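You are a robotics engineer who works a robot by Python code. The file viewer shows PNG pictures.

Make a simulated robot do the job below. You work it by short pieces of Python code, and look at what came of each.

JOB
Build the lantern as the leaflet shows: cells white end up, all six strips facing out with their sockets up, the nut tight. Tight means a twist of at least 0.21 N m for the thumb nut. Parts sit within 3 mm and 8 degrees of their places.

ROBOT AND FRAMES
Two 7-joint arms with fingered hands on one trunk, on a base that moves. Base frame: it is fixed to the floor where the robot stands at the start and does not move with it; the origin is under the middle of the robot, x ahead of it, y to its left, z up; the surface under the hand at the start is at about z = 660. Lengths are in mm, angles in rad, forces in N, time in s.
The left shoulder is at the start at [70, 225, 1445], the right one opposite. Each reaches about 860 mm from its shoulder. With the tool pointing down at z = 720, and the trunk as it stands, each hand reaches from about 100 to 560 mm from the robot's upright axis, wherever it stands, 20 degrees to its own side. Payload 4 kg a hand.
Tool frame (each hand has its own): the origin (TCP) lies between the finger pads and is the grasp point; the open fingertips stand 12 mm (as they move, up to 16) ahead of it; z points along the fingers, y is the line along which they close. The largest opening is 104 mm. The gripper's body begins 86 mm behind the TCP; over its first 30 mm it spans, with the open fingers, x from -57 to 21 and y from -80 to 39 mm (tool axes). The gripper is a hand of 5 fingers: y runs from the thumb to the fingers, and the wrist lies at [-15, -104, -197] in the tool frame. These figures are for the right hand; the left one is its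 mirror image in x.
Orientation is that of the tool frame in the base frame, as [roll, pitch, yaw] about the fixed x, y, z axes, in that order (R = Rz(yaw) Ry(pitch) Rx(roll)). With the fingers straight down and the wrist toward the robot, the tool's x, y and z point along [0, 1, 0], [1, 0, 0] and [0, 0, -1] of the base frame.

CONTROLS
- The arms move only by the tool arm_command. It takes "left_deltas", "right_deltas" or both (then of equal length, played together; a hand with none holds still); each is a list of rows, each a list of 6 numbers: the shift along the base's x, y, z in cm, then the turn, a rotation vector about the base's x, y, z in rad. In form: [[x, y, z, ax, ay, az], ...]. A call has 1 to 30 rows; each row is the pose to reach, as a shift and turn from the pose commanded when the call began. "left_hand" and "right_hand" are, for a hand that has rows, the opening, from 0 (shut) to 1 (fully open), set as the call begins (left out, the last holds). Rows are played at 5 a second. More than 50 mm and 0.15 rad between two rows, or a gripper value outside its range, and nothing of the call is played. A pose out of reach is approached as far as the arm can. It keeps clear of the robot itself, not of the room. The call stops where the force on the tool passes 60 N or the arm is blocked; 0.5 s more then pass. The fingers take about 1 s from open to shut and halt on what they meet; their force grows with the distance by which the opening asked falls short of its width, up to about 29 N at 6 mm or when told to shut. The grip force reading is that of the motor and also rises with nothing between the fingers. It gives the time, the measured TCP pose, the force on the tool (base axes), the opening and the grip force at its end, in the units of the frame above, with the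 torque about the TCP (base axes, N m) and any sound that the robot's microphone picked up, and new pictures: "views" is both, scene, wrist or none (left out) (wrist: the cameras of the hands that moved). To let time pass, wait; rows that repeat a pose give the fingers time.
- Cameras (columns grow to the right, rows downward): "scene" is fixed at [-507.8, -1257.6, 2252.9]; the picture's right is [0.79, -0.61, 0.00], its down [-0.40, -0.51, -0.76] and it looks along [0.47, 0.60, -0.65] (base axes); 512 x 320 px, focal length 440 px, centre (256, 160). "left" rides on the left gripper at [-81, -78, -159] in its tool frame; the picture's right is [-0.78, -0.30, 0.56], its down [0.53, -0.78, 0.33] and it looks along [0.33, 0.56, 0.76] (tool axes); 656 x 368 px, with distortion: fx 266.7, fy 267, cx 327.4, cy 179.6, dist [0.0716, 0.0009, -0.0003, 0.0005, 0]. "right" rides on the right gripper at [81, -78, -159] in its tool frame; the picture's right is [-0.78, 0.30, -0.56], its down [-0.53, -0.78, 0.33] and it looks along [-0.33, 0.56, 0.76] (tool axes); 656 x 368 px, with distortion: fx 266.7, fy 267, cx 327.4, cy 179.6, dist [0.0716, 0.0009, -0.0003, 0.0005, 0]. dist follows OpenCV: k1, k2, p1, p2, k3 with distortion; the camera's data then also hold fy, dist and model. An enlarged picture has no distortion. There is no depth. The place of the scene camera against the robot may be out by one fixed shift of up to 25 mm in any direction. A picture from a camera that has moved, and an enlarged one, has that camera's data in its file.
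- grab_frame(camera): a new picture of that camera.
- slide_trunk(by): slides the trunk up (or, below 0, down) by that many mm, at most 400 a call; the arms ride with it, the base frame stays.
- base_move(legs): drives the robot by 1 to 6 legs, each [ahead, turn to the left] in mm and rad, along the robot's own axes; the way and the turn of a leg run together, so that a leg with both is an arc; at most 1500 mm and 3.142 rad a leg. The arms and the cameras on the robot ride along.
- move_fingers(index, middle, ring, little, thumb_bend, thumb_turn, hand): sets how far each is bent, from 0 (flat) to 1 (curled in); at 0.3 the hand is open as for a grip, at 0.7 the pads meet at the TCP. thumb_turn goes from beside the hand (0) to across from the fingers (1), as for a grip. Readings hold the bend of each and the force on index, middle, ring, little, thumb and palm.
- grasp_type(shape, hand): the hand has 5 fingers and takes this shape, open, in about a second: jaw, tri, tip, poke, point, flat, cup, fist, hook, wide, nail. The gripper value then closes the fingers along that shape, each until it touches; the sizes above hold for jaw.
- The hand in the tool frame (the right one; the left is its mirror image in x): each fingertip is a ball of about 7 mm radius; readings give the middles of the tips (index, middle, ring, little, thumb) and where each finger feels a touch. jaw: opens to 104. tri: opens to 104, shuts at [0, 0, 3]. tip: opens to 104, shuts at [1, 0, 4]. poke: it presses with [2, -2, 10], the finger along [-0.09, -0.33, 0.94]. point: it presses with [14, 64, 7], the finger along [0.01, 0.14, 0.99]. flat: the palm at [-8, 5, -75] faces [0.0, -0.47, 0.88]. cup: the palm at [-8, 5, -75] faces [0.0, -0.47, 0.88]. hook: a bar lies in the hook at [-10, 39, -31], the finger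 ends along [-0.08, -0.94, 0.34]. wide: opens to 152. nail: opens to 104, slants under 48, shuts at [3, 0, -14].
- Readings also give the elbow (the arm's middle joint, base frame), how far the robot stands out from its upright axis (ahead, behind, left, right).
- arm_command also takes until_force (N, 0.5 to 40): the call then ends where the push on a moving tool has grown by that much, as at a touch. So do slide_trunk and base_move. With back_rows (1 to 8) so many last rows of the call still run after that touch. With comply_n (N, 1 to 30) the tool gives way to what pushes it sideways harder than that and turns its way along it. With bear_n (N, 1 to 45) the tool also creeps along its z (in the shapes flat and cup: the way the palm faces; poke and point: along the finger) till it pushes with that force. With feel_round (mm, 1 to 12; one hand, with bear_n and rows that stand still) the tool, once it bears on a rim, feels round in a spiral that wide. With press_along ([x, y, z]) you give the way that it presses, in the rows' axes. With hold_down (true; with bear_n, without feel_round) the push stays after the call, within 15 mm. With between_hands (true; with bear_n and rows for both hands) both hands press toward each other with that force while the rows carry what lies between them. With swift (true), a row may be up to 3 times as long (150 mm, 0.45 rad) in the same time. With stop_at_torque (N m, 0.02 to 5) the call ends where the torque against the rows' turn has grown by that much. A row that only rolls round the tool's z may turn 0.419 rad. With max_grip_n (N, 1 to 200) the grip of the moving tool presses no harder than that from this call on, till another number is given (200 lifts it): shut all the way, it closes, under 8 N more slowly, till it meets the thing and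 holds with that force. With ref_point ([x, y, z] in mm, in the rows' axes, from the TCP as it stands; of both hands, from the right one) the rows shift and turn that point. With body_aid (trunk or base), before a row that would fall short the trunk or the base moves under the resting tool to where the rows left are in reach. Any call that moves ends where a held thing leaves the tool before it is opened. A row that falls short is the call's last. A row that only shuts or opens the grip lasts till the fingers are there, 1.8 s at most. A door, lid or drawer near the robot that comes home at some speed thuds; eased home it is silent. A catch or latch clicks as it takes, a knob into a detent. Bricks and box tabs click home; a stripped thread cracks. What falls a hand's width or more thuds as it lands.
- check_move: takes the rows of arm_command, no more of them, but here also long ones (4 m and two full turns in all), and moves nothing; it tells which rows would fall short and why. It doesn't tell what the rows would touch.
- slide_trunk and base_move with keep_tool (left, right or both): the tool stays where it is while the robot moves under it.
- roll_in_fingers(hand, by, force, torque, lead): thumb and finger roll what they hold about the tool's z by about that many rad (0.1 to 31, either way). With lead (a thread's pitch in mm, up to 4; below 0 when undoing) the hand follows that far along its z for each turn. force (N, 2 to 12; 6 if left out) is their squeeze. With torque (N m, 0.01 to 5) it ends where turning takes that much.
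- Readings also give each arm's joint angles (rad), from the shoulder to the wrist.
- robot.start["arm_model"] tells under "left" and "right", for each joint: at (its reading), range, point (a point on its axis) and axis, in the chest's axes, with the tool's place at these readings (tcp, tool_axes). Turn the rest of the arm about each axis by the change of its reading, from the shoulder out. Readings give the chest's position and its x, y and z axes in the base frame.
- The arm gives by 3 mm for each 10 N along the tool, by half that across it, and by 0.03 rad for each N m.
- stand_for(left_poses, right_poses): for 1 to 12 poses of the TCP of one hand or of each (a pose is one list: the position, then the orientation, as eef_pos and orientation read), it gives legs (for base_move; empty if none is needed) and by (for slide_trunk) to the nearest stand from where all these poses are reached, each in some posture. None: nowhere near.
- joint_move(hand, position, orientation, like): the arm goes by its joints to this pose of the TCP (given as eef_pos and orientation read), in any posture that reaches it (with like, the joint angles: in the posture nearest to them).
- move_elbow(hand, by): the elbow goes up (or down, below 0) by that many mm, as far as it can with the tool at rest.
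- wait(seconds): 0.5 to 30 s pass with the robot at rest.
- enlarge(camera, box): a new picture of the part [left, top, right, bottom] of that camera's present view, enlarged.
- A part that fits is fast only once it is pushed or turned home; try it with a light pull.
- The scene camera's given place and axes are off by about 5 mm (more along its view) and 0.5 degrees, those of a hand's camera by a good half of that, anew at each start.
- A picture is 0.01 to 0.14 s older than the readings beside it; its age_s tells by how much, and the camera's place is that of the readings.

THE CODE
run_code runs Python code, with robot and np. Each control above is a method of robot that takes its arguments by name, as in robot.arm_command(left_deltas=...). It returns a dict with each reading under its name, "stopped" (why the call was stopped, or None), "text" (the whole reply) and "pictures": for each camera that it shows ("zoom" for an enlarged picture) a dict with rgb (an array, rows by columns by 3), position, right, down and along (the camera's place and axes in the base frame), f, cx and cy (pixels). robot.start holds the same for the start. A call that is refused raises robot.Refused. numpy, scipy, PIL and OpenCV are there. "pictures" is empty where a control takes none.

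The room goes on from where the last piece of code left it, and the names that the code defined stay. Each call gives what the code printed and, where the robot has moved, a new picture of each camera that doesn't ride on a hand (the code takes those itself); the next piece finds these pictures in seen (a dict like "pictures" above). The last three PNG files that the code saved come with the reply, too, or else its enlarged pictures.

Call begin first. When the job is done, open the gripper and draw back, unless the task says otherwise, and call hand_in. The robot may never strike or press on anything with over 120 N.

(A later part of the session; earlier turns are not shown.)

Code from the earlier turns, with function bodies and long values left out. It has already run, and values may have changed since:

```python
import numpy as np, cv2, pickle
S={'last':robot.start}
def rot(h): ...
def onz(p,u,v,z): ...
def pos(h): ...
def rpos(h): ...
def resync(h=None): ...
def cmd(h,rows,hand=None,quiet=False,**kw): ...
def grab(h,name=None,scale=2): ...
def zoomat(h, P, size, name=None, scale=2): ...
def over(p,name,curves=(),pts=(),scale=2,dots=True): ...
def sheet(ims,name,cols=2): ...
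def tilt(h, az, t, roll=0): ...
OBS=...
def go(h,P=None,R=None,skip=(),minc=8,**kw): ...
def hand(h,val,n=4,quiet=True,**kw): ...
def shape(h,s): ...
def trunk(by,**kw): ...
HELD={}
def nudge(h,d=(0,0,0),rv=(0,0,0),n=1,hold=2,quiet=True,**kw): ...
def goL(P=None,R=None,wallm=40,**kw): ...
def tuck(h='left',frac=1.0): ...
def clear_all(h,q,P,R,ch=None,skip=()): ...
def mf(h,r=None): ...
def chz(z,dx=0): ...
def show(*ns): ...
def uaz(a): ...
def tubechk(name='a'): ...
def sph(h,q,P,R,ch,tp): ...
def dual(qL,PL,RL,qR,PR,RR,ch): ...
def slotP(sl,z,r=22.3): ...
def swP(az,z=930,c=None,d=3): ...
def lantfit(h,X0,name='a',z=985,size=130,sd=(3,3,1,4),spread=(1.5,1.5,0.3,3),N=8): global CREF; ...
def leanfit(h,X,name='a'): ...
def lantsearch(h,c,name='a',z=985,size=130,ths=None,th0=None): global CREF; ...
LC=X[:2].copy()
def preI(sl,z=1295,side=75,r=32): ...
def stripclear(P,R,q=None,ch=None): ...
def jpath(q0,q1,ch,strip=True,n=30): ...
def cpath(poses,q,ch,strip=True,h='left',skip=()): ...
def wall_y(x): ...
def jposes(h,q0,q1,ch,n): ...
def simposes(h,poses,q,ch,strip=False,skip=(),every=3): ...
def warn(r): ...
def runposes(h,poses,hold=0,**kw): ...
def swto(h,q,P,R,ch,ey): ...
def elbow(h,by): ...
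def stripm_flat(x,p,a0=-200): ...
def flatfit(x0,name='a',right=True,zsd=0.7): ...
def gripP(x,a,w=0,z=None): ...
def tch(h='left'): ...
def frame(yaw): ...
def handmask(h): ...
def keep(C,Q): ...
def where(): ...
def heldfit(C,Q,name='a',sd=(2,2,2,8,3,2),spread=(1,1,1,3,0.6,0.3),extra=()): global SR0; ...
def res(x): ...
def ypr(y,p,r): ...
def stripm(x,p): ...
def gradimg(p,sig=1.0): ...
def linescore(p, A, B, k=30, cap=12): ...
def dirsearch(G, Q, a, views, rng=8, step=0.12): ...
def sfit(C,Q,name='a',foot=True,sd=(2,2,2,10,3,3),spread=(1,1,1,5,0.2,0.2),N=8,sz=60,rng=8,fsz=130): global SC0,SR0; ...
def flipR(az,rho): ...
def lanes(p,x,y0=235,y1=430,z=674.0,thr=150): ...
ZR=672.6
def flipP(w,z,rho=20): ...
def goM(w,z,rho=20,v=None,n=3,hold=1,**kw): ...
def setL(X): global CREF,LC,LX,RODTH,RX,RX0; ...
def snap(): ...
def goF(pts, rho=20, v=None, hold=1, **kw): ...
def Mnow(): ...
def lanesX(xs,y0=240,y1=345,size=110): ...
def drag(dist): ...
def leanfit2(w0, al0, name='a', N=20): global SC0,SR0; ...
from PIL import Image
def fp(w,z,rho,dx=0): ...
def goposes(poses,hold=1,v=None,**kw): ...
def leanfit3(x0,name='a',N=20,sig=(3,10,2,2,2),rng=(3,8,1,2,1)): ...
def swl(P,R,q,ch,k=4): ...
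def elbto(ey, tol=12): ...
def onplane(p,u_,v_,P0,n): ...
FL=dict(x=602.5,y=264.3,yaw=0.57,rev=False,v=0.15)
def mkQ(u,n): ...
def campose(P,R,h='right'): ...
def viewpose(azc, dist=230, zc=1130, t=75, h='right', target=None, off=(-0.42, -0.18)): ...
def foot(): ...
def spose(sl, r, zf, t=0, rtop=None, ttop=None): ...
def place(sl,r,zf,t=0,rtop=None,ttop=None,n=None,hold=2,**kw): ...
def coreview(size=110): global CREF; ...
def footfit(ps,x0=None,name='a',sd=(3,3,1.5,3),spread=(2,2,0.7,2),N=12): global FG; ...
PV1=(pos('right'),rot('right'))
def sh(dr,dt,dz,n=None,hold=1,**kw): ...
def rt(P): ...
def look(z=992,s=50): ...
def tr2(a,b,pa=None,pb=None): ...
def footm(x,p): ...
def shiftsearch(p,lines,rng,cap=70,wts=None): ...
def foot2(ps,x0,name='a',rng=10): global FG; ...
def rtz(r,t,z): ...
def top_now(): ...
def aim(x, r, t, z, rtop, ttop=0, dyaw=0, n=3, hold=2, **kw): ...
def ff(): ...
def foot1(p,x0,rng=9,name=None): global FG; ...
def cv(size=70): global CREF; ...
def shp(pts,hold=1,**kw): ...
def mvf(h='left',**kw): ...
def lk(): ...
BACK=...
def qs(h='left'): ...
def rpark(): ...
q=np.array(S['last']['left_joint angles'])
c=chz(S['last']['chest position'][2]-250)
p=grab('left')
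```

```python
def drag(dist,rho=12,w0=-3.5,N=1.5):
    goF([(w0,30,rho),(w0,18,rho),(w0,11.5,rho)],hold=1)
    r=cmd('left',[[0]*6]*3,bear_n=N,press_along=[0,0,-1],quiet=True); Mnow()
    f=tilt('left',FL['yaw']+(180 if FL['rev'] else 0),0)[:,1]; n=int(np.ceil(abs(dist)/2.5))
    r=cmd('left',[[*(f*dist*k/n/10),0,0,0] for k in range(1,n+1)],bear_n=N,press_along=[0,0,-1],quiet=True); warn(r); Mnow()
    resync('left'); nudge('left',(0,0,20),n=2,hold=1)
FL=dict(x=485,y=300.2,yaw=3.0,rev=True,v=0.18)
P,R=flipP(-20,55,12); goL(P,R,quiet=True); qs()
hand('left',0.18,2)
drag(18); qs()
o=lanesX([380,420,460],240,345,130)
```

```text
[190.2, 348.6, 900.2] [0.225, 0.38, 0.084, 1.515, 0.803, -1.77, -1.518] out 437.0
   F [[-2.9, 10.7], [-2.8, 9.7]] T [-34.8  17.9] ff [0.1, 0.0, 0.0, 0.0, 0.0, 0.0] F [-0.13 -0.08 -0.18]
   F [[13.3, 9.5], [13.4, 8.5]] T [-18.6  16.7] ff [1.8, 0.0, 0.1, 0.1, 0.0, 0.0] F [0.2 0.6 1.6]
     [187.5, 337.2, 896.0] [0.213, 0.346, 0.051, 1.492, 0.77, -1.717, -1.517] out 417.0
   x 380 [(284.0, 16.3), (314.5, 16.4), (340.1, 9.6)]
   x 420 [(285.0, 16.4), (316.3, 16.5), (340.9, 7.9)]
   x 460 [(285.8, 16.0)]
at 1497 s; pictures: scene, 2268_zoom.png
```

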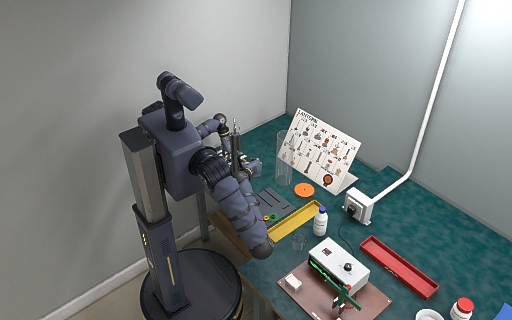

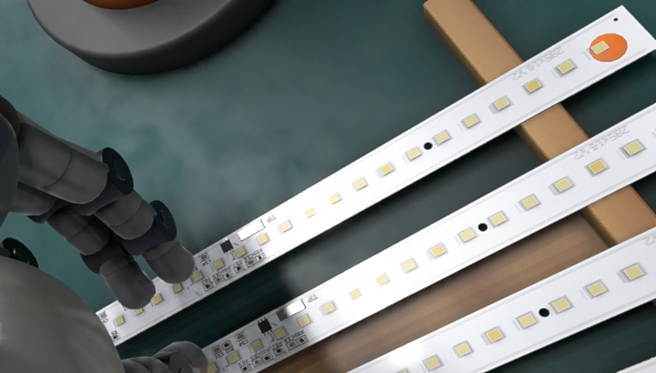

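```python
FL=dict(x=480,y=286.3,yaw=1.3,rev=True,v=0.18)
drag(19); qs()
P,R=flipP(16,32,12); P[0]=518; goL(P,R,quiet=True)
o=lanesX([380,420,460,490],240,345,150)
```

```text
F [[-3.3, 11.2], [-3.6, 9.9]] T [-35.6  18.1] ff [0.6, 0.0, 0.0, 0.0, 0.0, 0.1] F [ 0.01 -0.14  0.15]
   F [[15.9, 9.9], [15.5, 8.6]] T [-16.4  16.8] ff [2.0, 0.1, 0.1, 0.1, 0.0, 0.0] F [0.5 0.6 1.5]
     [181.6, 333.5, 891.3] [0.197, 0.335, 0.021, 1.527, 0.77, -1.719, -1.499] out 402.0
   x 380 [(271.5, 16.2), (313.9, 16.4), (339.8, 10.2)]
   x 420 [(271.9, 16.3), (315.7, 16.4), (340.6, 8.6)]
   x 460 [(272.4, 16.7), (317.4, 16.5), (341.5, 6.7)]
   x 490 [(272.8, 16.3), (314.1, 6.5), (323.3, 6.5)]
at 1502 s; pictures: scene, 2276_zoom.png
```

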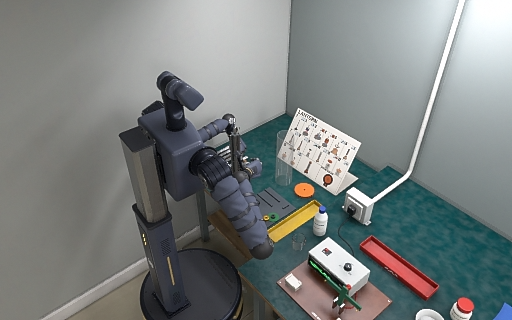

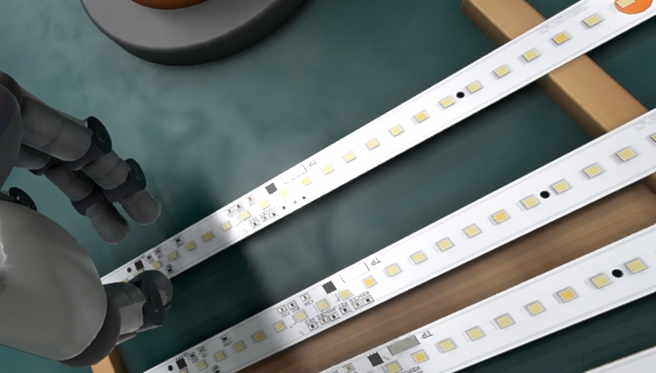

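```python
FL=dict(x=518,y=273.1,yaw=0.7,rev=True,v=0.24)
def tipsw():
    az=FL['yaw']+(180 if FL['rev'] else 0); f=tilt('left',az,0)[:,1]; o=np.array([FL['x'],FL['y'],ZR]); T=np.array(S['last']['left_fingertips'],float)@rot('left').T+pos('left')-o
    return np.array([T[:2].mean(0)@f,T[:2].mean(0)[2]]),np.array([T[4]@f,T[4][2]])
ims=[]
goM(0,22,12,v=0.24,hold=2); Mnow()
goM(0,9,12,hold=1); goM(0,1.5,12,hold=2); Mnow(); snap()
hand('left',0.18,3,max_grip_n=7); goM(0,-0.3,12,n=2,hold=2); Mnow(); snap(); print(tipsw())
sheet(ims,'a')
```

```text
F [[18.2, 17.8], [18.7, 17.6]] T [-20.6  27.1] ff [0.0, 0.0, 0.0, 0.0, 0.1, 0.0] F [-0.4   0.21  0.12]
   F [[18.3, -4.1], [18.9, -4.3]] T [-20.5   4.7] ff [0.0, 0.0, 0.1, 0.0, 0.0, 0.0] F [ 0.07 -0.14  0.01]
   F [[17.0, -4.7], [15.7, -4.0]] T [-15.6   3.2] ff [0.0, 0.0, 0.0, 0.1, 0.0, 0.0] F [ 0.19 -0.01 -0.22]
(array([15.73, -3.67]), array([-16.26,   3.86]))
at 1508 s; pictures: scene, a.png
```

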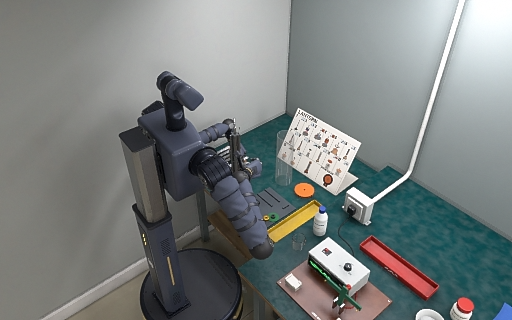

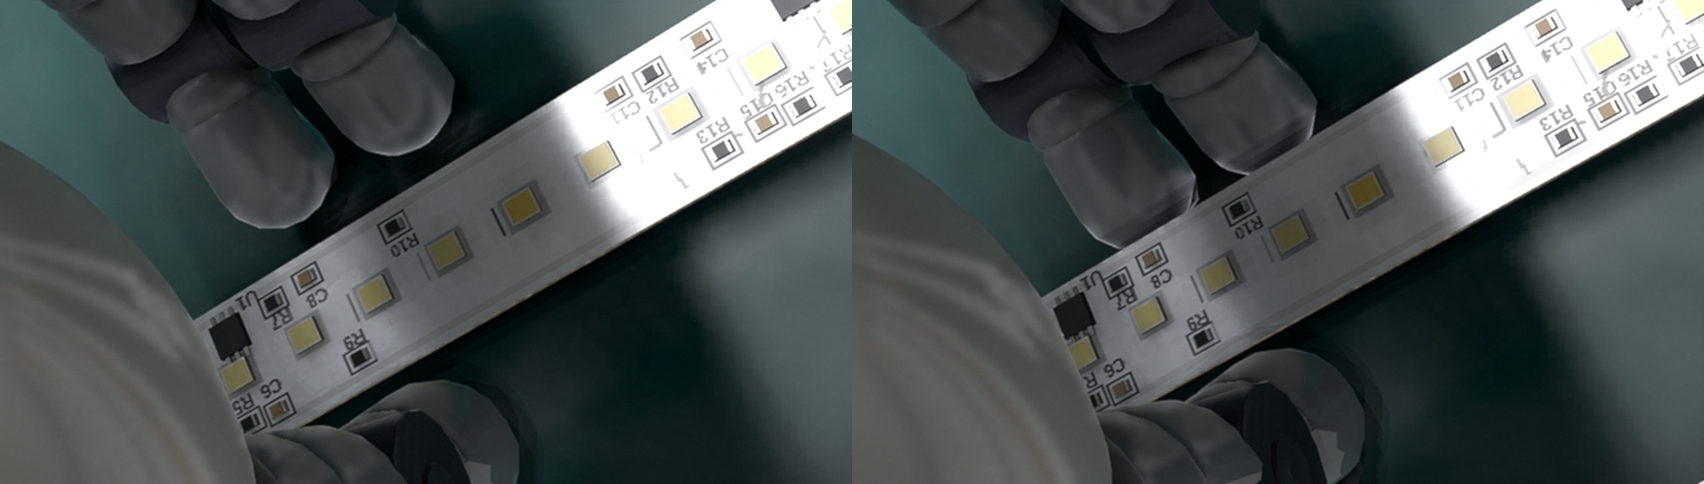

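```python
ims=[]
hand('left',0.11,4,max_grip_n=7); Mnow(); snap()
x=leanfit2(-5,25,'b'); print(x.round(1))
sheet(ims,'a')
```

```text
STOPPED stopped in row 4 (left hand): the held thing left the tool; the commanded pose is now the measured one
   F [[13.0, -4.0], [13.5, -3.9]] T [-12.5   1.8] ff [0.0, 0.0, 0.1, 0.0, 0.0, 0.1] F [ 0.03  0.2  -0.07]
   scores [3690, 3664, 2977, 2602, 2147, 2103]
   edgefit [-0.04 31.82 -1.51 -0.    0.35] inl [20, 24, 0, 0, 0, 4, 16, 0]
[-0.  31.8 -1.5 -0.   0.3]
at 1509 s; pictures: scene, b.png, a.png
```

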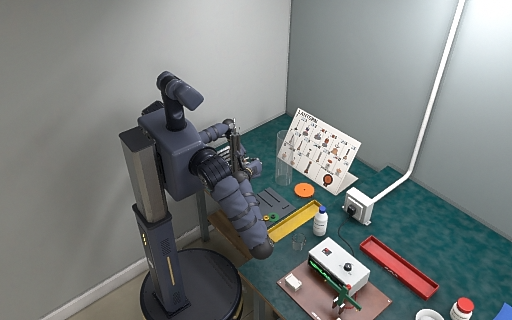

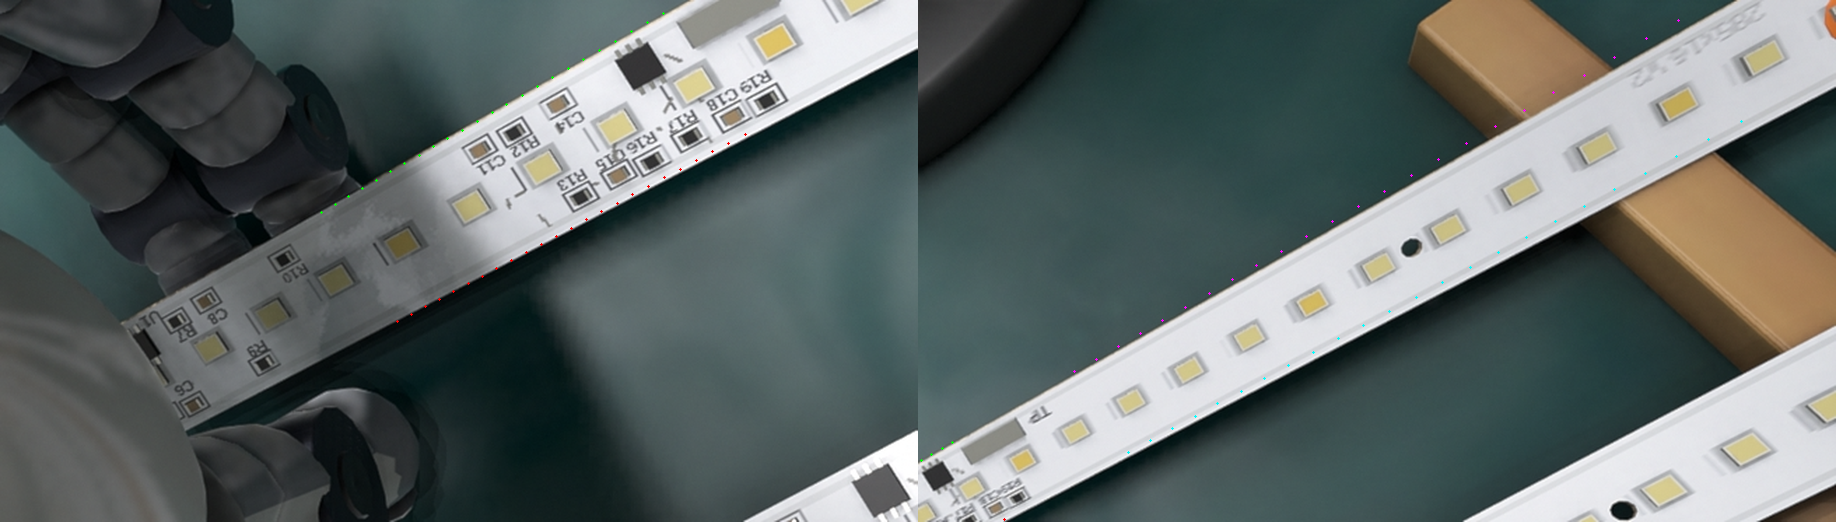

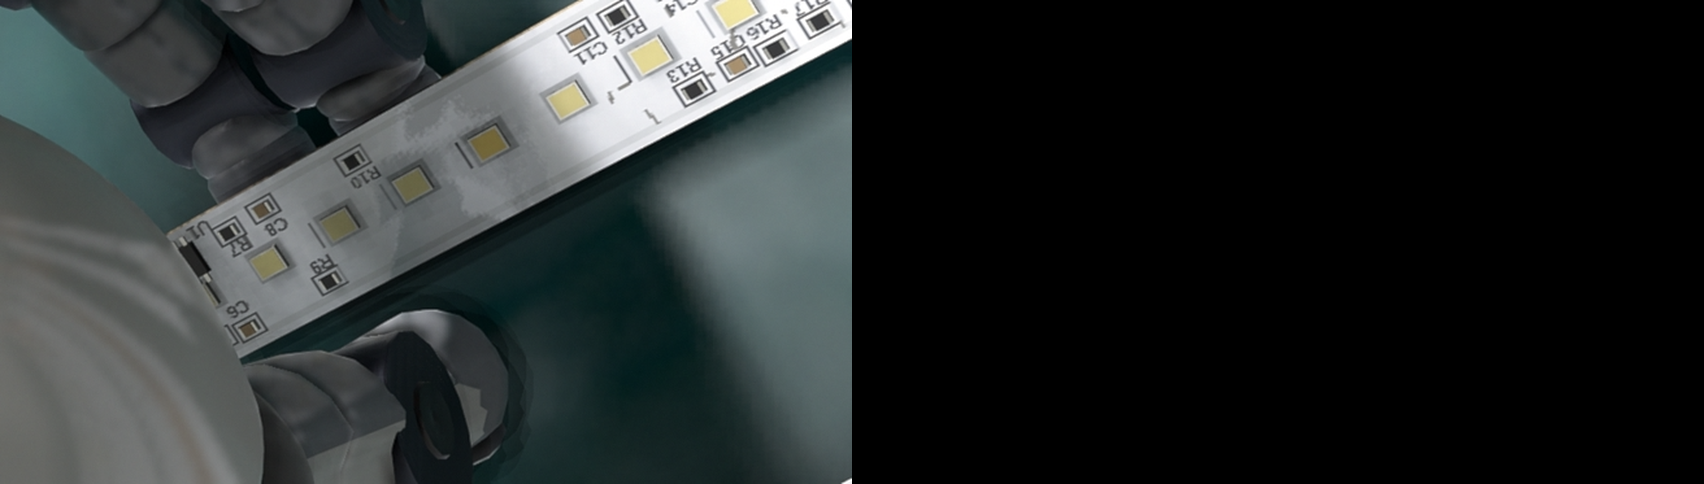

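```python
ims=[]; w,al=0,30
for wz in ((0,3),(0,6),(-2,7.5)):
    goM(*wz,12); Mnow()
x=leanfit2(-4,45,None); snap()
hand('left',0.06,3,max_grip_n=5); Mnow(); snap()
hand('left',0.0,5,max_grip_n=5); Mnow(); tch(); x=leanfit2(-4,72,'b')
sheet(ims,'a')
```

```text
F [[11.6, 1.4], [12.1, 1.5]] T [-13.6   7.7] ff [0.0, 0.1, 0.0, 0.0, 0.0, 0.0] F [ 0.  -0.1  0.6]
   F [[12.3, 2.4], [13.0, 2.6]] T [-12.8   8.7] ff [0.0, 0.1, 0.0, 0.0, 0.1, 0.0] F [-0.5  0.  -0.4]
   F [[10.6, 5.4], [11.2, 5.6]] T [-14.5  11.7] ff [0.0, 0.0, 0.1, 0.0, 0.0, 0.0] F [-0.9  0.5 -0.1]
   scores [5995, 5995, 5995, 5995, 5995, 4230]
   edgefit [-4.71 46.41 -1.04  0.01  0.14] inl [24, 22, 0, 0, 0, 3, 24, 24]
   F [[7.9, 4.9], [8.1, 5.8]] T [-11.9  10.3] ff [0.1, 0.1, 0.1, 0.1, 0.0, 0.0] F [-0.15 -0.05  0.02]
   F [[3.1, 6.9], [2.9, 6.8]] T [-9.8 10. ] ff [2.5, 2.3, 0.1, 0.1, 4.7, 0.0] F [ 0.16 -0.15  0.22]
   tips [[-8.0, 4.9, 3.7], [10.0, 4.7, 3.8]] [0.0, -8.4, 3.3] touch [[-9.1, 0.1, 4.0], [9.0, 0.6, 4.0], None, None, [-0.5, -2.1, 2.5]] ff [2.5, 2.3, 0.1, 0.1, 4.7, 0.0]
   scores [5932, 5931, 5931, 4033, 4031, 4012]
   edgefit [-4.4  73.1   1.64 -0.    0.16] inl [23, 24, 0, 0, 0, 4, 22, 24]
at 1515 s; pictures: scene, b.png, a.png
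```

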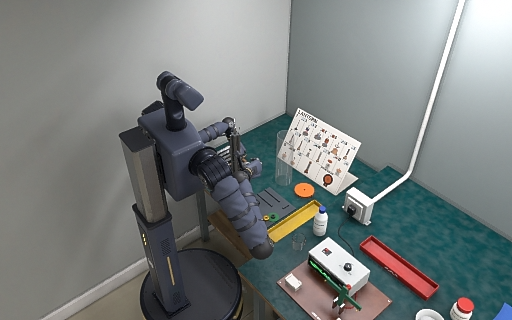

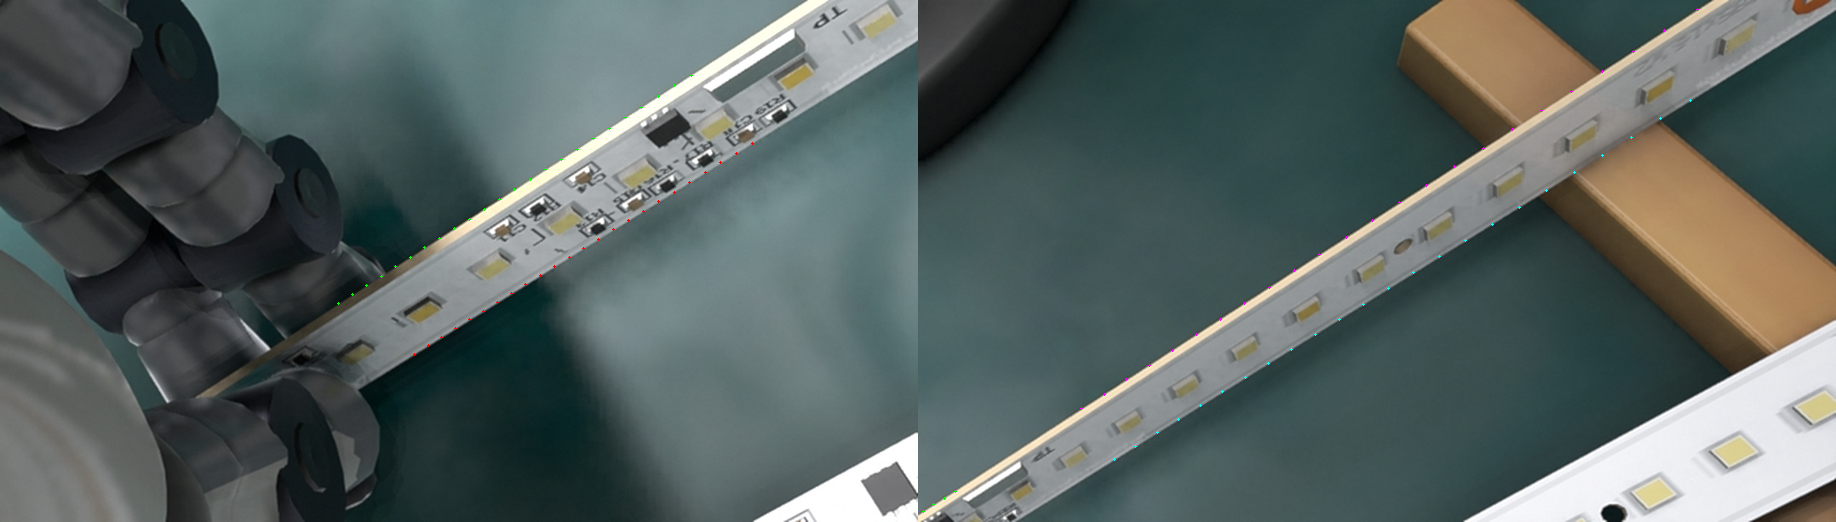

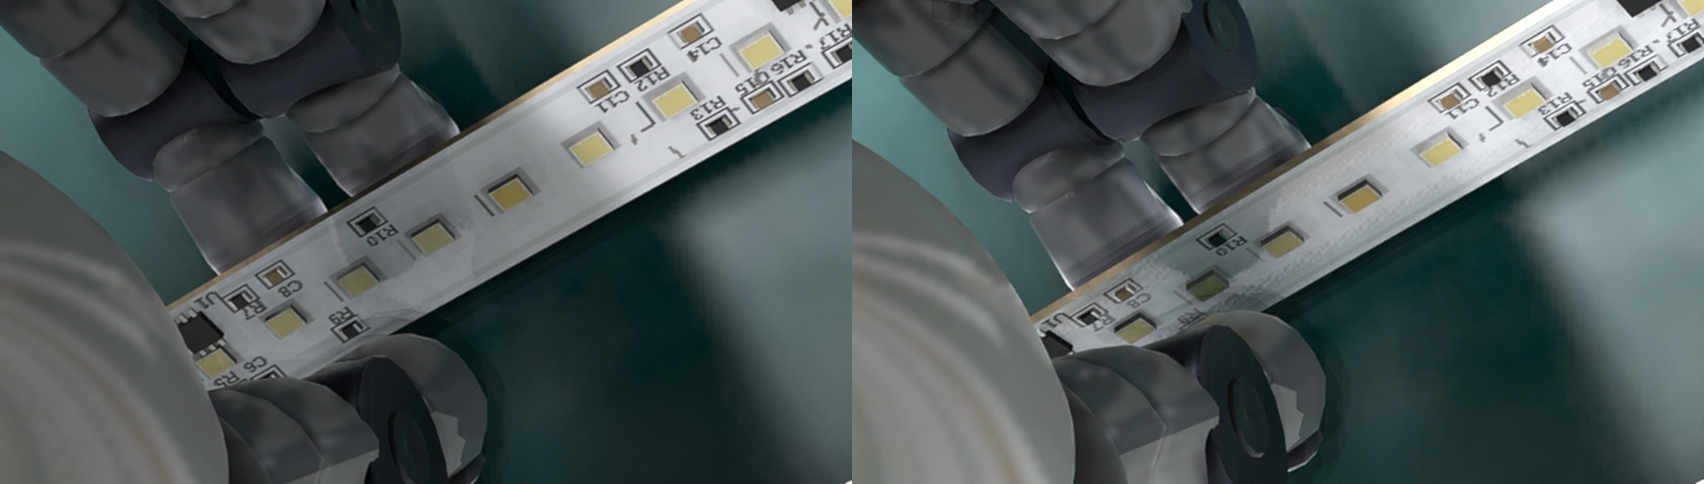

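```python
def standup(x,dx,ytarget,yawt=0.5,rho0=12,w0=-2,z0=7.5):
    global FL
    sg=1 if FL['rev'] else -1
    rho1=rho0-(90-x[1]); dyaw=yawt-(FL['yaw']+x[2]); F0=dict(FL); w1=sg*(FL['y']-ytarget)
    def pose(s,z):
        global FL
        FL=dict(F0); FL['yaw']=F0['yaw']+dyaw*s; FL['x']=F0['x']+dx*s
        return flipP(w0+(w1-w0)*s,z,rho0+(rho1-rho0)*s)
    ps=[pose(0,z0+1.5),pose(0,z0+3.5)]+[pose(s,z0+3.5) for s in np.linspace(0.125,1,8)]
    q=np.array(S['last']['left_joint angles']); cl=simposes('left',ps,q,None,every=0)[-1][2]; print('   wall',round(cl['wall']))
    if cl['wall']<8: FL=F0; raise RuntimeError('wall')
    goposes(ps,1); Mnow(); print('   out',S['last']['stands out'][2])
    goposes([pose(1,z0+2),pose(1,z0+0.5)],2); Mnow()
    return w1,rho1
w1,rho1=standup(x,13,264)
x=leanfit2(w1+1,90,'a'); print(x.round(1),w1,rho1)
```

```text
wall 28
   F [[14.8, 10.7], [14.7, 9.8]] T [ 0.5 10.5] ff [2.2, 2.2, 0.0, 0.1, 4.4, 0.0] F [ 0.3  0.2 -0.1]
   out 445.0
   F [[14.3, 8.5], [14.2, 7.7]] T [0.  8.3] ff [2.3, 2.2, 0.0, 0.1, 4.5, 0.1] F [ 0.09 -0.11  0.32]
   scores [4852, 4818, 4817, 4817, 4247, 4212]
   edgefit [ 14.86 109.71   0.79  -0.01  -0.04] inl [18, 21, 0, 0, 6, 4, 13, 22]
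[ 14.9 109.7   0.8  -0.   -0. ] 9.100000000000023 -4.89990633818212
at 1518 s; pictures: scene, a.png
```

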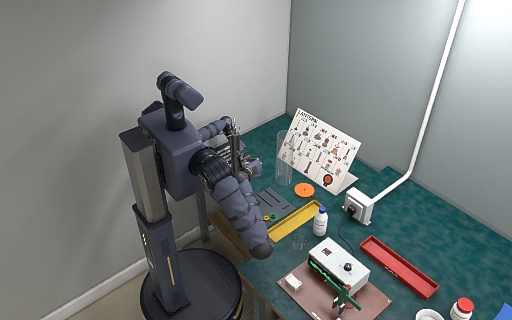

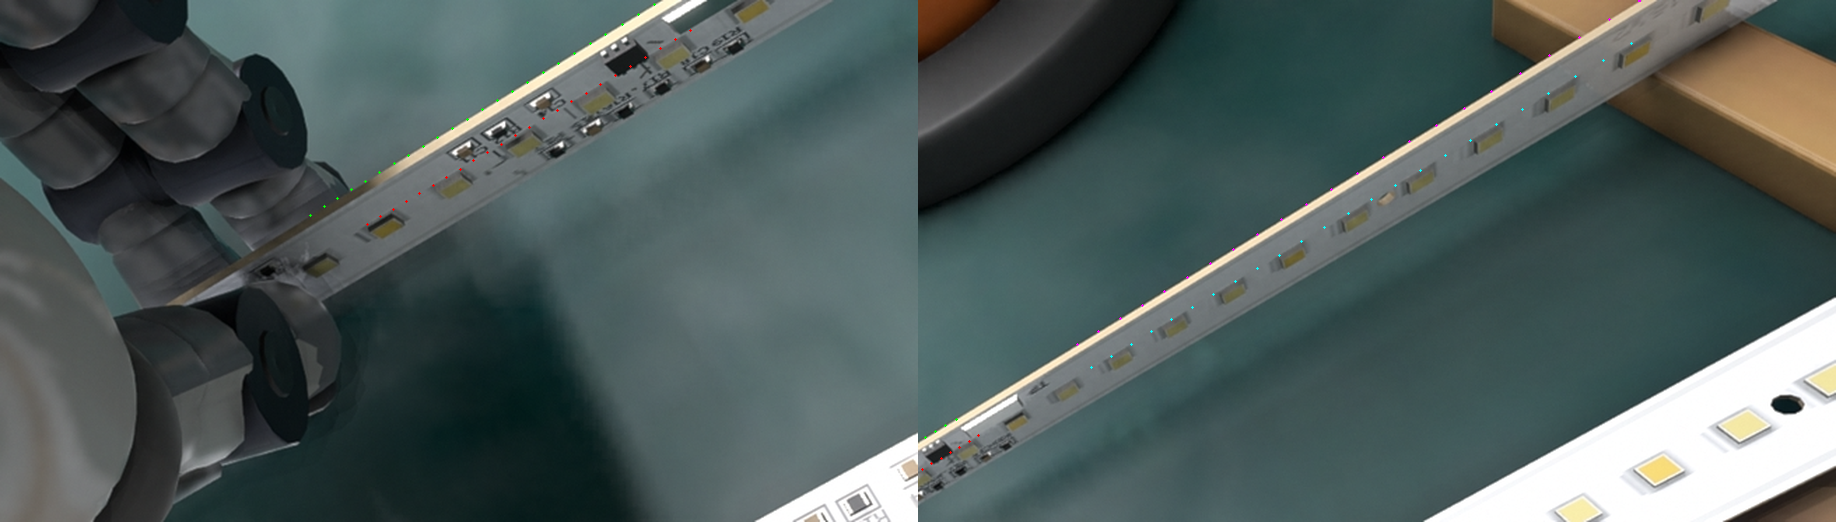

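```python
def upfit(w,name='a'): return leanfit3([w,90,0.8,0,0],name,N=12,sig=(3,5,2,0.3,0.3),rng=(1.2,2,0.7,0,0))
for z in (7.5,7.0,6.5,6.0):
    goposes([flipP(w1,z,rho1)],3); Mnow()
    if mf('left')[2]>0.6: break
x=upfit(w1); print(x.round(1))
if abs(x[1]-90)<2.5:
    hand('left',0.0,3,max_grip_n=3); hand('left',0.05,4); Mnow(); x=upfit(x[0],'b'); print(x.round(1))
```

```text
F [[14.3, 8.5], [14.4, 7.7]] T [0.1 8.3] ff [2.3, 2.4, 0.0, 0.1, 4.5, 0.0] F [ 0.38 -0.18  0.47]
   F [[17.0, 7.9], [17.0, 7.0]] T [2.8 7.7] ff [2.4, 2.4, 0.1, 0.1, 4.9, 0.0] F [0.03 0.44 1.86]
   scores [4889, 4889, 4889, 4889, 4888, 4888]
   edgefit [ 8.63 88.98  0.28  0.01 -0.08] inl [9, 21, 0, 0, 6, 4, 23, 22]
[ 8.6 89.   0.3  0.  -0.1]
   F [[20.4, 7.9], [20.4, 7.5]] T [-0.2  6.9] ff [0.0, 0.0, 0.0, 0.0, 0.0, 0.1] F [-0.05  0.    0.51]
   scores [4817, 4816, 4816, 4816, 4816, 4778]
   edgefit [ 8.88 95.1   0.3   0.01  0.03] inl [9, 23, 0, 0, 1, 4, 24, 23]
[ 8.9 95.1  0.3  0.   0. ]
at 1523 s; pictures: scene, a.png, b.png
```

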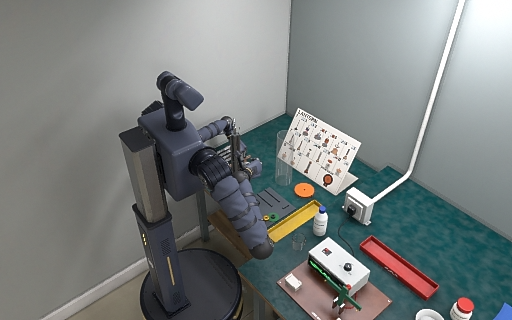

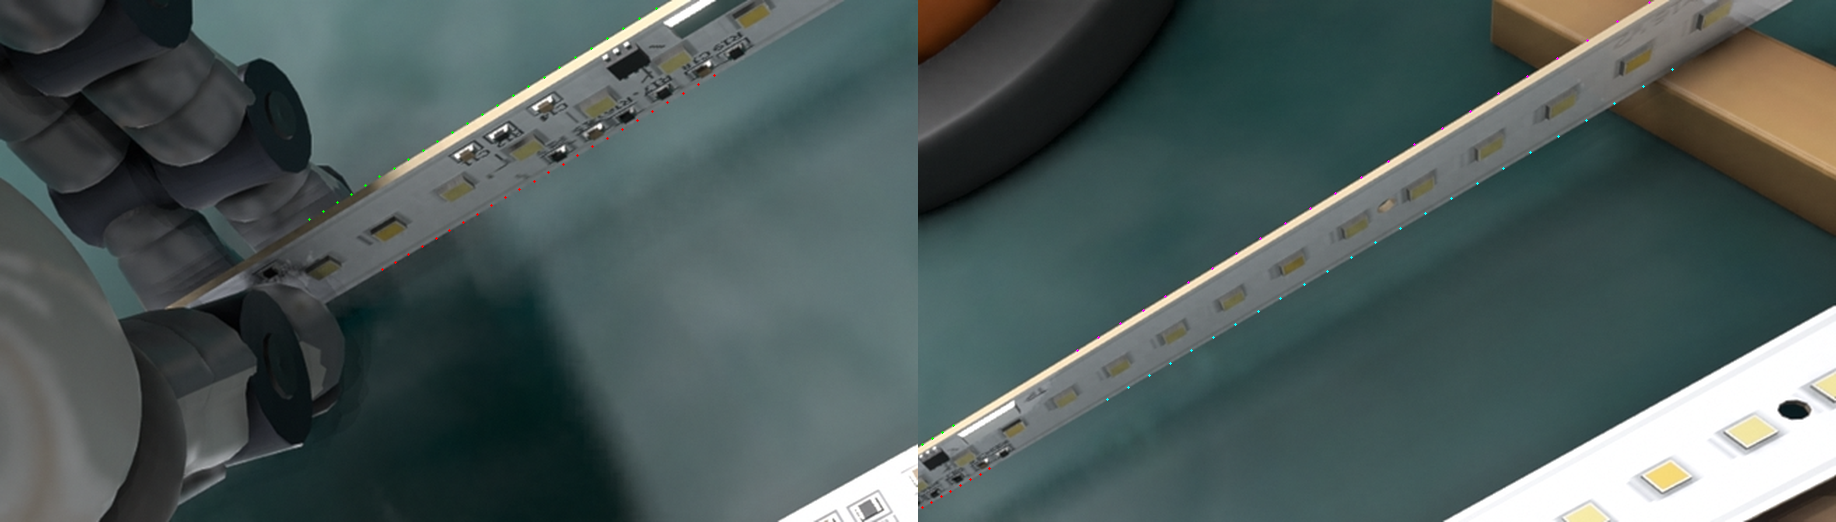

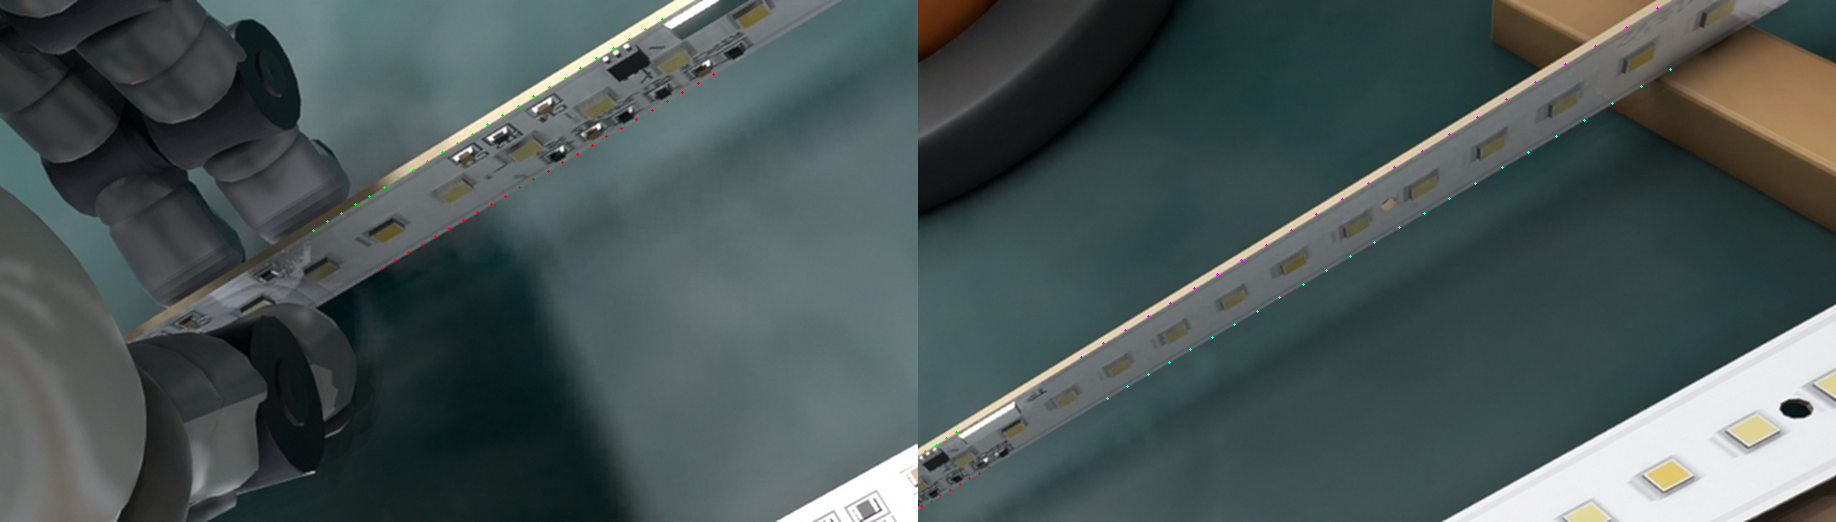

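```python
def liftoff(w1,rho1):
    hand('left',0.2,4)
    goposes([flipP(w1,z,rho1) for z in (12,20,30,40)],0)
    goposes([flipP(w1,z,rho1+(8-rho1)*s) for z,s in ((50,.2),(60,.45),(70,.7),(80,1))],1)
def top(): return trunk(S['last']['trunk travel left (down, up)'][1]-3)
def rev2norm():
    for a,x_ in ((178,560),(225,560),(270,570)):
        goL([x_,270,1005],tilt('left',a,0),quiet=True)
    elbto(340); goL([580,270,1005],tilt('left',315,0),quiet=True); elbto(340)
    goL([604,266,1005],flipR(0.5,10),quiet=True); elbto(325); qs()
f=tilt('left',FL['yaw']+180,0)[:,1]; E0=np.array([FL['x'],FL['y'],ZR])+f*(8.7-0.6); YS=FL['yaw']+0.3; print(E0,YS)
liftoff(w1,rho1)
p=grab('left'); Image.fromarray(p['rgb']).resize((1312,736)).save('b.png')
top(); rev2norm()
trunk(720-pos('left')[2])
z=zoomat('left',np.array([603,264.2,682.]),50); sheet([over(z,None,scale=1.4)],'a')
```

```text
[530.84 265.   672.6 ] -0.8389746181155315
left pos [ 531.2  263.3 1003.9] rpy [-172.2    0.1   -1.1] F [0.1, 1.3, -0.1] T [0.0, 0.02, 0.0] gap 20.2 ff [0.0, 0.0, 0.1, 0.0, 0.0, 0.0]
right pos [ 402.5   -9.1 1180.4] rpy [-179.6  -60.    74.7] F [-0.9, -0.7, -0.4] T [0.01, 0.0, 0.03] gap 30.7 ff [0.0, 0.0, 0.0, 0.0, 0.1, 0.0]
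   chest [30.5, 0.0, 1440.5] [-937.0, 3.0]
   elbow [ 167.   298.2 1125.1] -> [ 168.  337. 1138.] by 12
   now [168.4, 331.8, 1133.7] [594.0, 270.0, 395.0, 512.0]
   elbow [ 203.4  288.  1132.3] -> [ 220.  339. 1156.] by 21
   now [220.9, 341.1, 1155.1] [592.0, 270.0, 416.0, 512.0]
   elbow [ 287.5  261.9 1171.6] -> [ 306.  324. 1201.] by 30
   now [305.4, 320.1, 1198.5] [604.0, 270.0, 401.0, 511.0]
     [305.4, 320.1, 1198.5] [0.641, 0.339, -0.606, 1.286, 0.15, -1.874, 1.932] out 401.0
left pos [604.1 267.2 720.2] rpy [-170.1    0.2 -179.6] F [0.3, 0.1, 0.3] T [0.01, 0.02, 0.02] gap 20.2 ff [0.1, 0.0, 0.0, 0.0, 0.0, 0.0]
right pos [401.   -9.1 896.6] rpy [-179.7  -60.    74.9] F [-0.2, 1.0, 0.4] T [-0.03, 0.0, 0.0] gap 30.7 ff [0.1, 0.1, 0.1, 0.0, 0.0, 0.0]
   chest [28.8, -0.4, 1159.2] [-652.0, 288.0]
at 1545 s; pictures: scene, b.png, a.png
```

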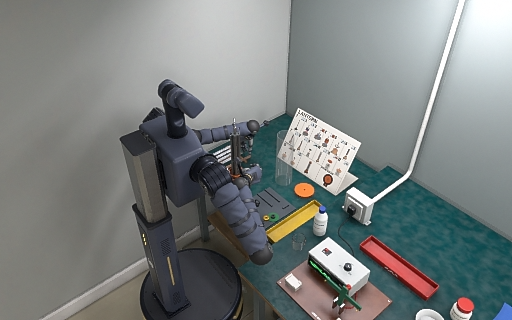

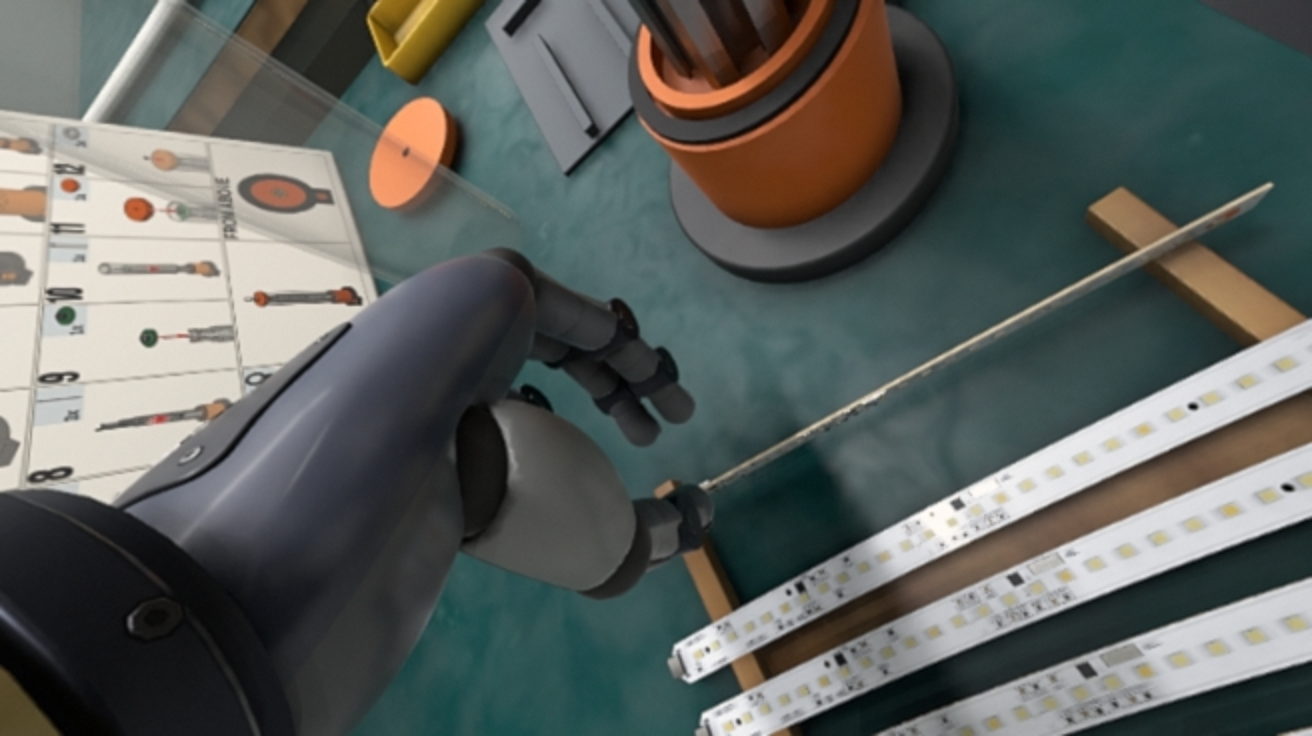

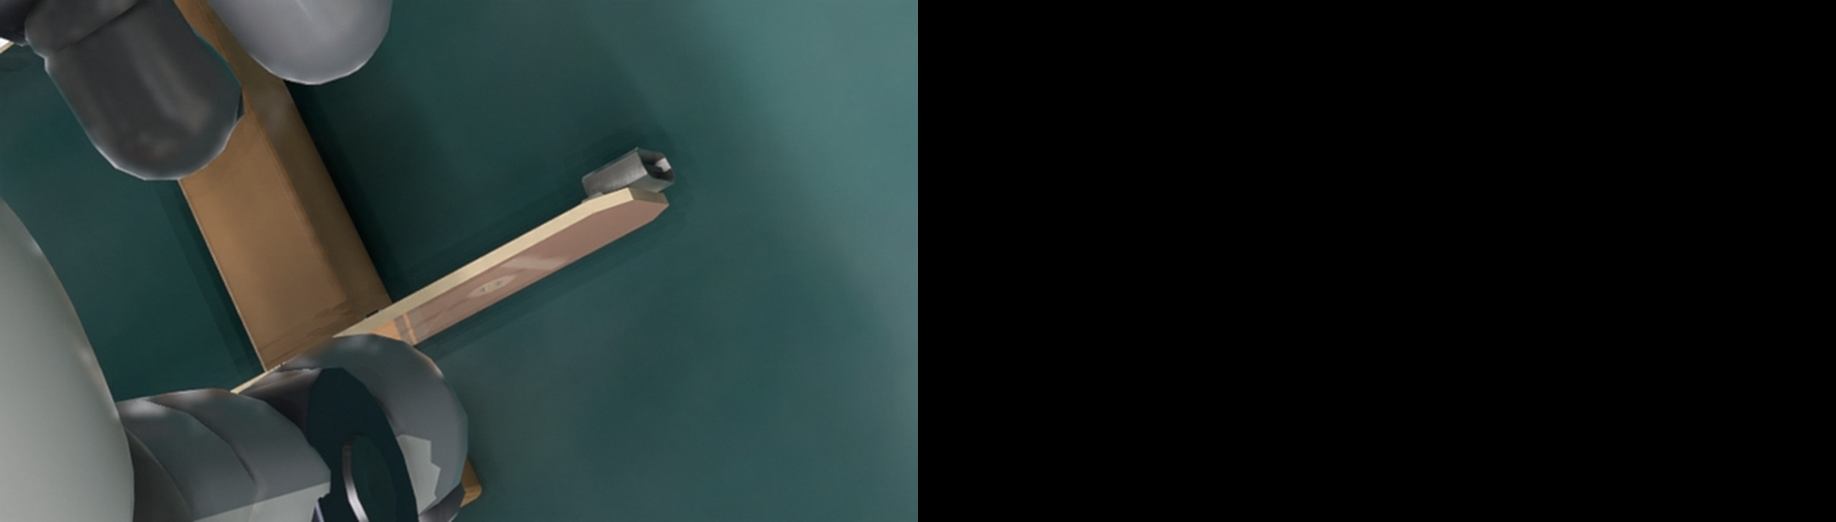

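```python
s=1/1.4
e1,e2,hh=onz(z,633*s,199*s,685.9),onz(z,668*s,205*s,675.3),onz(z,492*s,286*s,680.6); print(e1,e2,hh)
def repinch(xe,yc,yaw,a_off=18.3,rho=4,zm=7.4):
    global FL
    FL=dict(x=xe-a_off,y=yc,yaw=yaw,rev=False,v=0.15)
    goposes([flipP(0,40,7),flipP(0,30,rho)],2,v=0.15,max_grip_n=5); 
    goposes([flipP(0,22,rho),flipP(0,15,rho),flipP(0,zm,rho)],3); Mnow(); print(tipsw())
    ims.append(over(zoomat('left',np.array([FL['x'],yc,682.]),50),None,scale=1.4))
ims=[]
repinch((e1[0]+e2[0])/2,(e1[1]+e2[1]+hh[1])/3+0.7,-0.8)
sheet(ims,'a')
```

```text
[622.32 260.61 685.9 ] [622.   260.71 675.3 ] [604.35 260.88 680.6 ]
   F [[17.5, 6.0], [16.2, 6.3]] T [-14.3   8.8] ff [0.0, 0.1, 0.0, 0.0, 0.0, 0.0] F [-0.04  0.18  0.15]
(array([15.31,  6.38]), array([-15.84,   9.04]))
at 1548 s; pictures: scene, a.png
```

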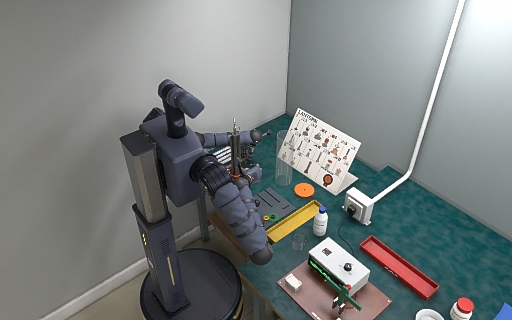

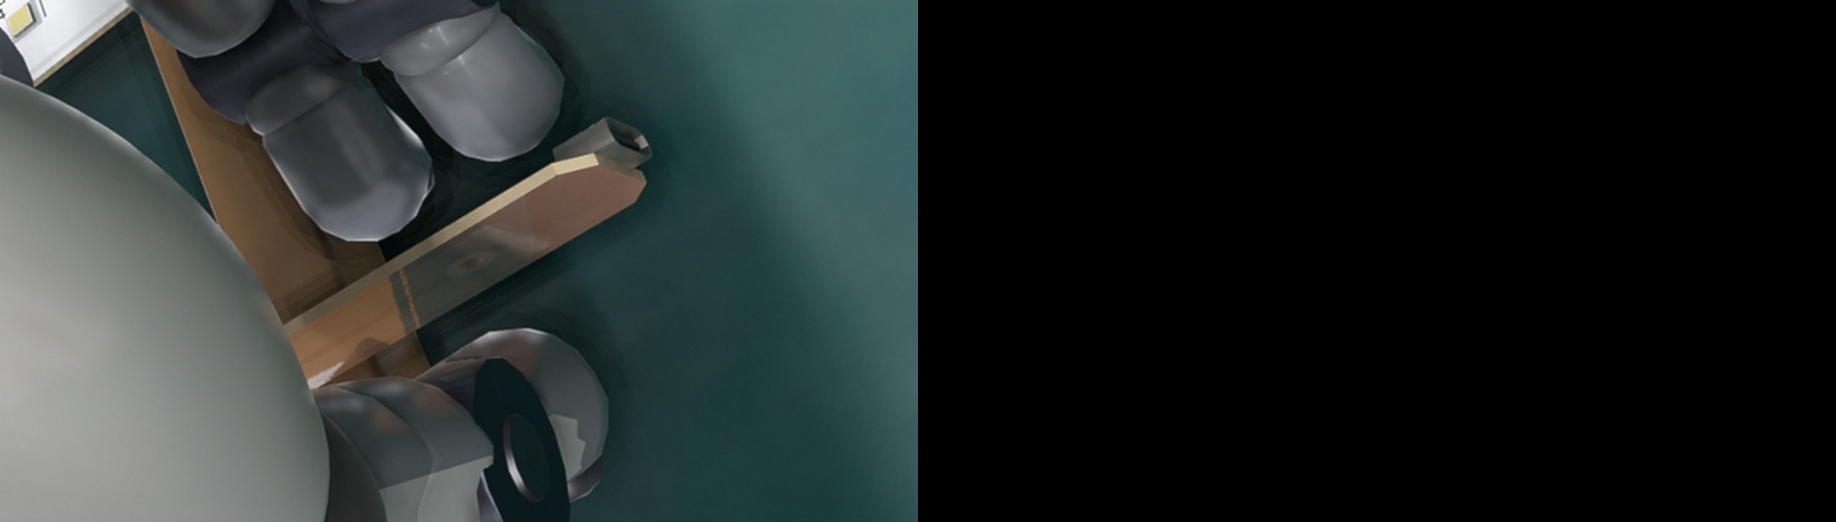

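```python
def grablift():
    hand('left',0.0,7,max_grip_n=5); Mnow()
    hand('left',0.0,6,max_grip_n=9); Mnow(); tch()
    ims.append(over(zoomat('left',np.array([FL['x'],FL['y'],682.]),50),None,scale=1.4))
    goposes([(pos('left')+[0,0,dz],rot('left')) for dz in (2,5,9,14,20,28,36,45)],2); tch()
    ims.append(over(zoomat('left',rpos('left')+[-100,0,0],150),None,scale=1.4))
ims=[]; grablift(); sheet(ims,'a')
HS0=HELD['strip']
top(); tch()
q0=np.array(S['last']['left_joint angles'])
q=swto('left',q0,rpos('left'),rot('left'),None,245)
SL=22.8
WAYB=[([600,250,1040],tilt('left',-15,0)),([600,190,1110],tilt('left',-50,20)),([570,170,1210],tilt('left',-85,55)),([530,160,1295],tilt('left',-90,80)),(np.r_[LC+45*uaz(SL)[:2],1295],tilt('left',SL-90,90)),(np.r_[LC+20*uaz(SL)[:2],1265],tilt('left',SL-90,90)),(np.r_[LC+20*uaz(SL)[:2],1110],tilt('left',SL-90,90)),(np.r_[LC+20*uaz(SL)[:2],1020],tilt('left',SL-90,90))]
q=cpath(WAYB,q,None)
```

```text
F [[6.8, 6.4], [7.3, 6.4]] T [-6.3  8.3] ff [2.5, 2.3, 0.0, 0.0, 4.7, 0.0] F [ 0.06 -0.02  0.27]
   F [[6.4, 6.1], [7.7, 6.6]] T [-5.2  8.5] ff [3.5, 4.3, 0.0, 0.0, 7.8, 0.0] F [0.32 0.17 0.15]
   tips [[-8.8, 4.5, 4.3], [7.8, 5.7, 3.7]] [-0.2, -7.3, 2.7] touch [[-7.9, -0.4, 4.0], [8.2, -0.4, 4.3], None, None, [0.2, -2.0, 2.8]] ff [3.5, 4.3, 0.0, 0.0, 7.8, 0.0]
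   tips [[-8.8, 4.5, 4.3], [7.8, 5.7, 3.7]] [-0.2, -7.3, 2.7] touch [[-7.9, -0.3, 4.0], [7.2, -0.1, 4.0], None, None, [0.1, -1.3, 2.3]] ff [3.6, 4.2, 0.0, 0.0, 7.8, 0.1]
left pos [ 603.1  263.1 1013.7] rpy [-176.1   -0.1  179. ] F [0.0, 0.3, -0.5] T [-0.01, 0.0, 0.0] gap 0.1 ff [4.0, 4.2, 0.1, 0.1, 8.1, 0.0]
right pos [ 402.9   -9.5 1180.8] rpy [-179.6  -60.    74.7] F [0.0, -0.2, -0.9] T [0.0, 0.0, 0.02] gap 30.7 ff [0.0, 0.0, 0.1, 0.1, 0.0, 0.0]
   chest [31.2, -1.0, 1441.8] [-937.0, 3.0]
   tips [[-8.8, 4.5, 4.3], [10.7, 5.2, 4.1]] [-0.2, -7.3, 2.7] touch [[-9.3, 0.4, 4.4], [9.0, 0.2, 2.8], None, None, [0.9, -1.2, 2.3]] ff [4.0, 4.2, 0.1, 0.1, 8.1, 0.0]
[ 600  250 1040] [ 0.5   0.15 -0.39  1.46 -0.36 -1.89  1.49] [ 277.  262. 1164.] err 0.000 m 0.12 {'rod': 68} strip {'arm': 82}
[ 600  190 1110] [ 0.33  0.3  -0.36  1.93 -0.03 -1.55  1.2 ] [ 223.  314. 1148.] err 0.000 m 0.12 {} strip {'wall': 71, 'arm': 82}
[ 570  170 1210] [ 0.21  0.48  0.02  1.97  1.08 -1.16  0.68] [ 184.  375. 1159.] err 0.000 m 0.45 {'wall': 16} strip {'wall': 69}
[ 530  160 1295] [ 0.14  0.39  0.2   2.03  1.46 -1.15  0.7 ] [ 166.  353. 1144.] err 0.000 m 0.48 {'wall': 16} strip {'core': 89, 'strips': 87}
[ 473.  147. 1295.] [-0.26  0.07  0.25  2.42  1.09 -0.86  0.85] [  37.  252. 1119.] err 0.000 m 0.09 {'wall': 38} strip {'rod': 28, 'core': 16, 'strips': 10}
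[ 450.  137. 1265.] [-0.4   0.04  0.22  2.42  1.18 -0.77  0.69] [  -8.  243. 1131.] err 0.000 m 0.09 {} strip {'rod': 3, 'core': -9, 'strips': -9}
[ 450.  137. 1110.] [-0.46 -0.02  0.2   1.95  1.72 -0.71 -0.11] [ -26.  222. 1137.] err 0.000 m 0.10 {'rod': 6, 'core': 64, 'strips': 36} strip {'rod': 3, 'cells': 63, 'core': -9, 'strips': -9}
[ 450.  137. 1020.] [-0.37 -0.09  0.27  1.61  1.9  -0.86 -0.46] [   2.  200. 1128.] err 0.000 m 0.31 {'rod': -4, 'core': -5, 'strips': -9} strip {'rod': 3, 'base': 56, 'cells': -9, 'core': -9, 'tab': 67, 'strips': -9, 'table': 73}
at 1557 s; pictures: scene, a.png
```

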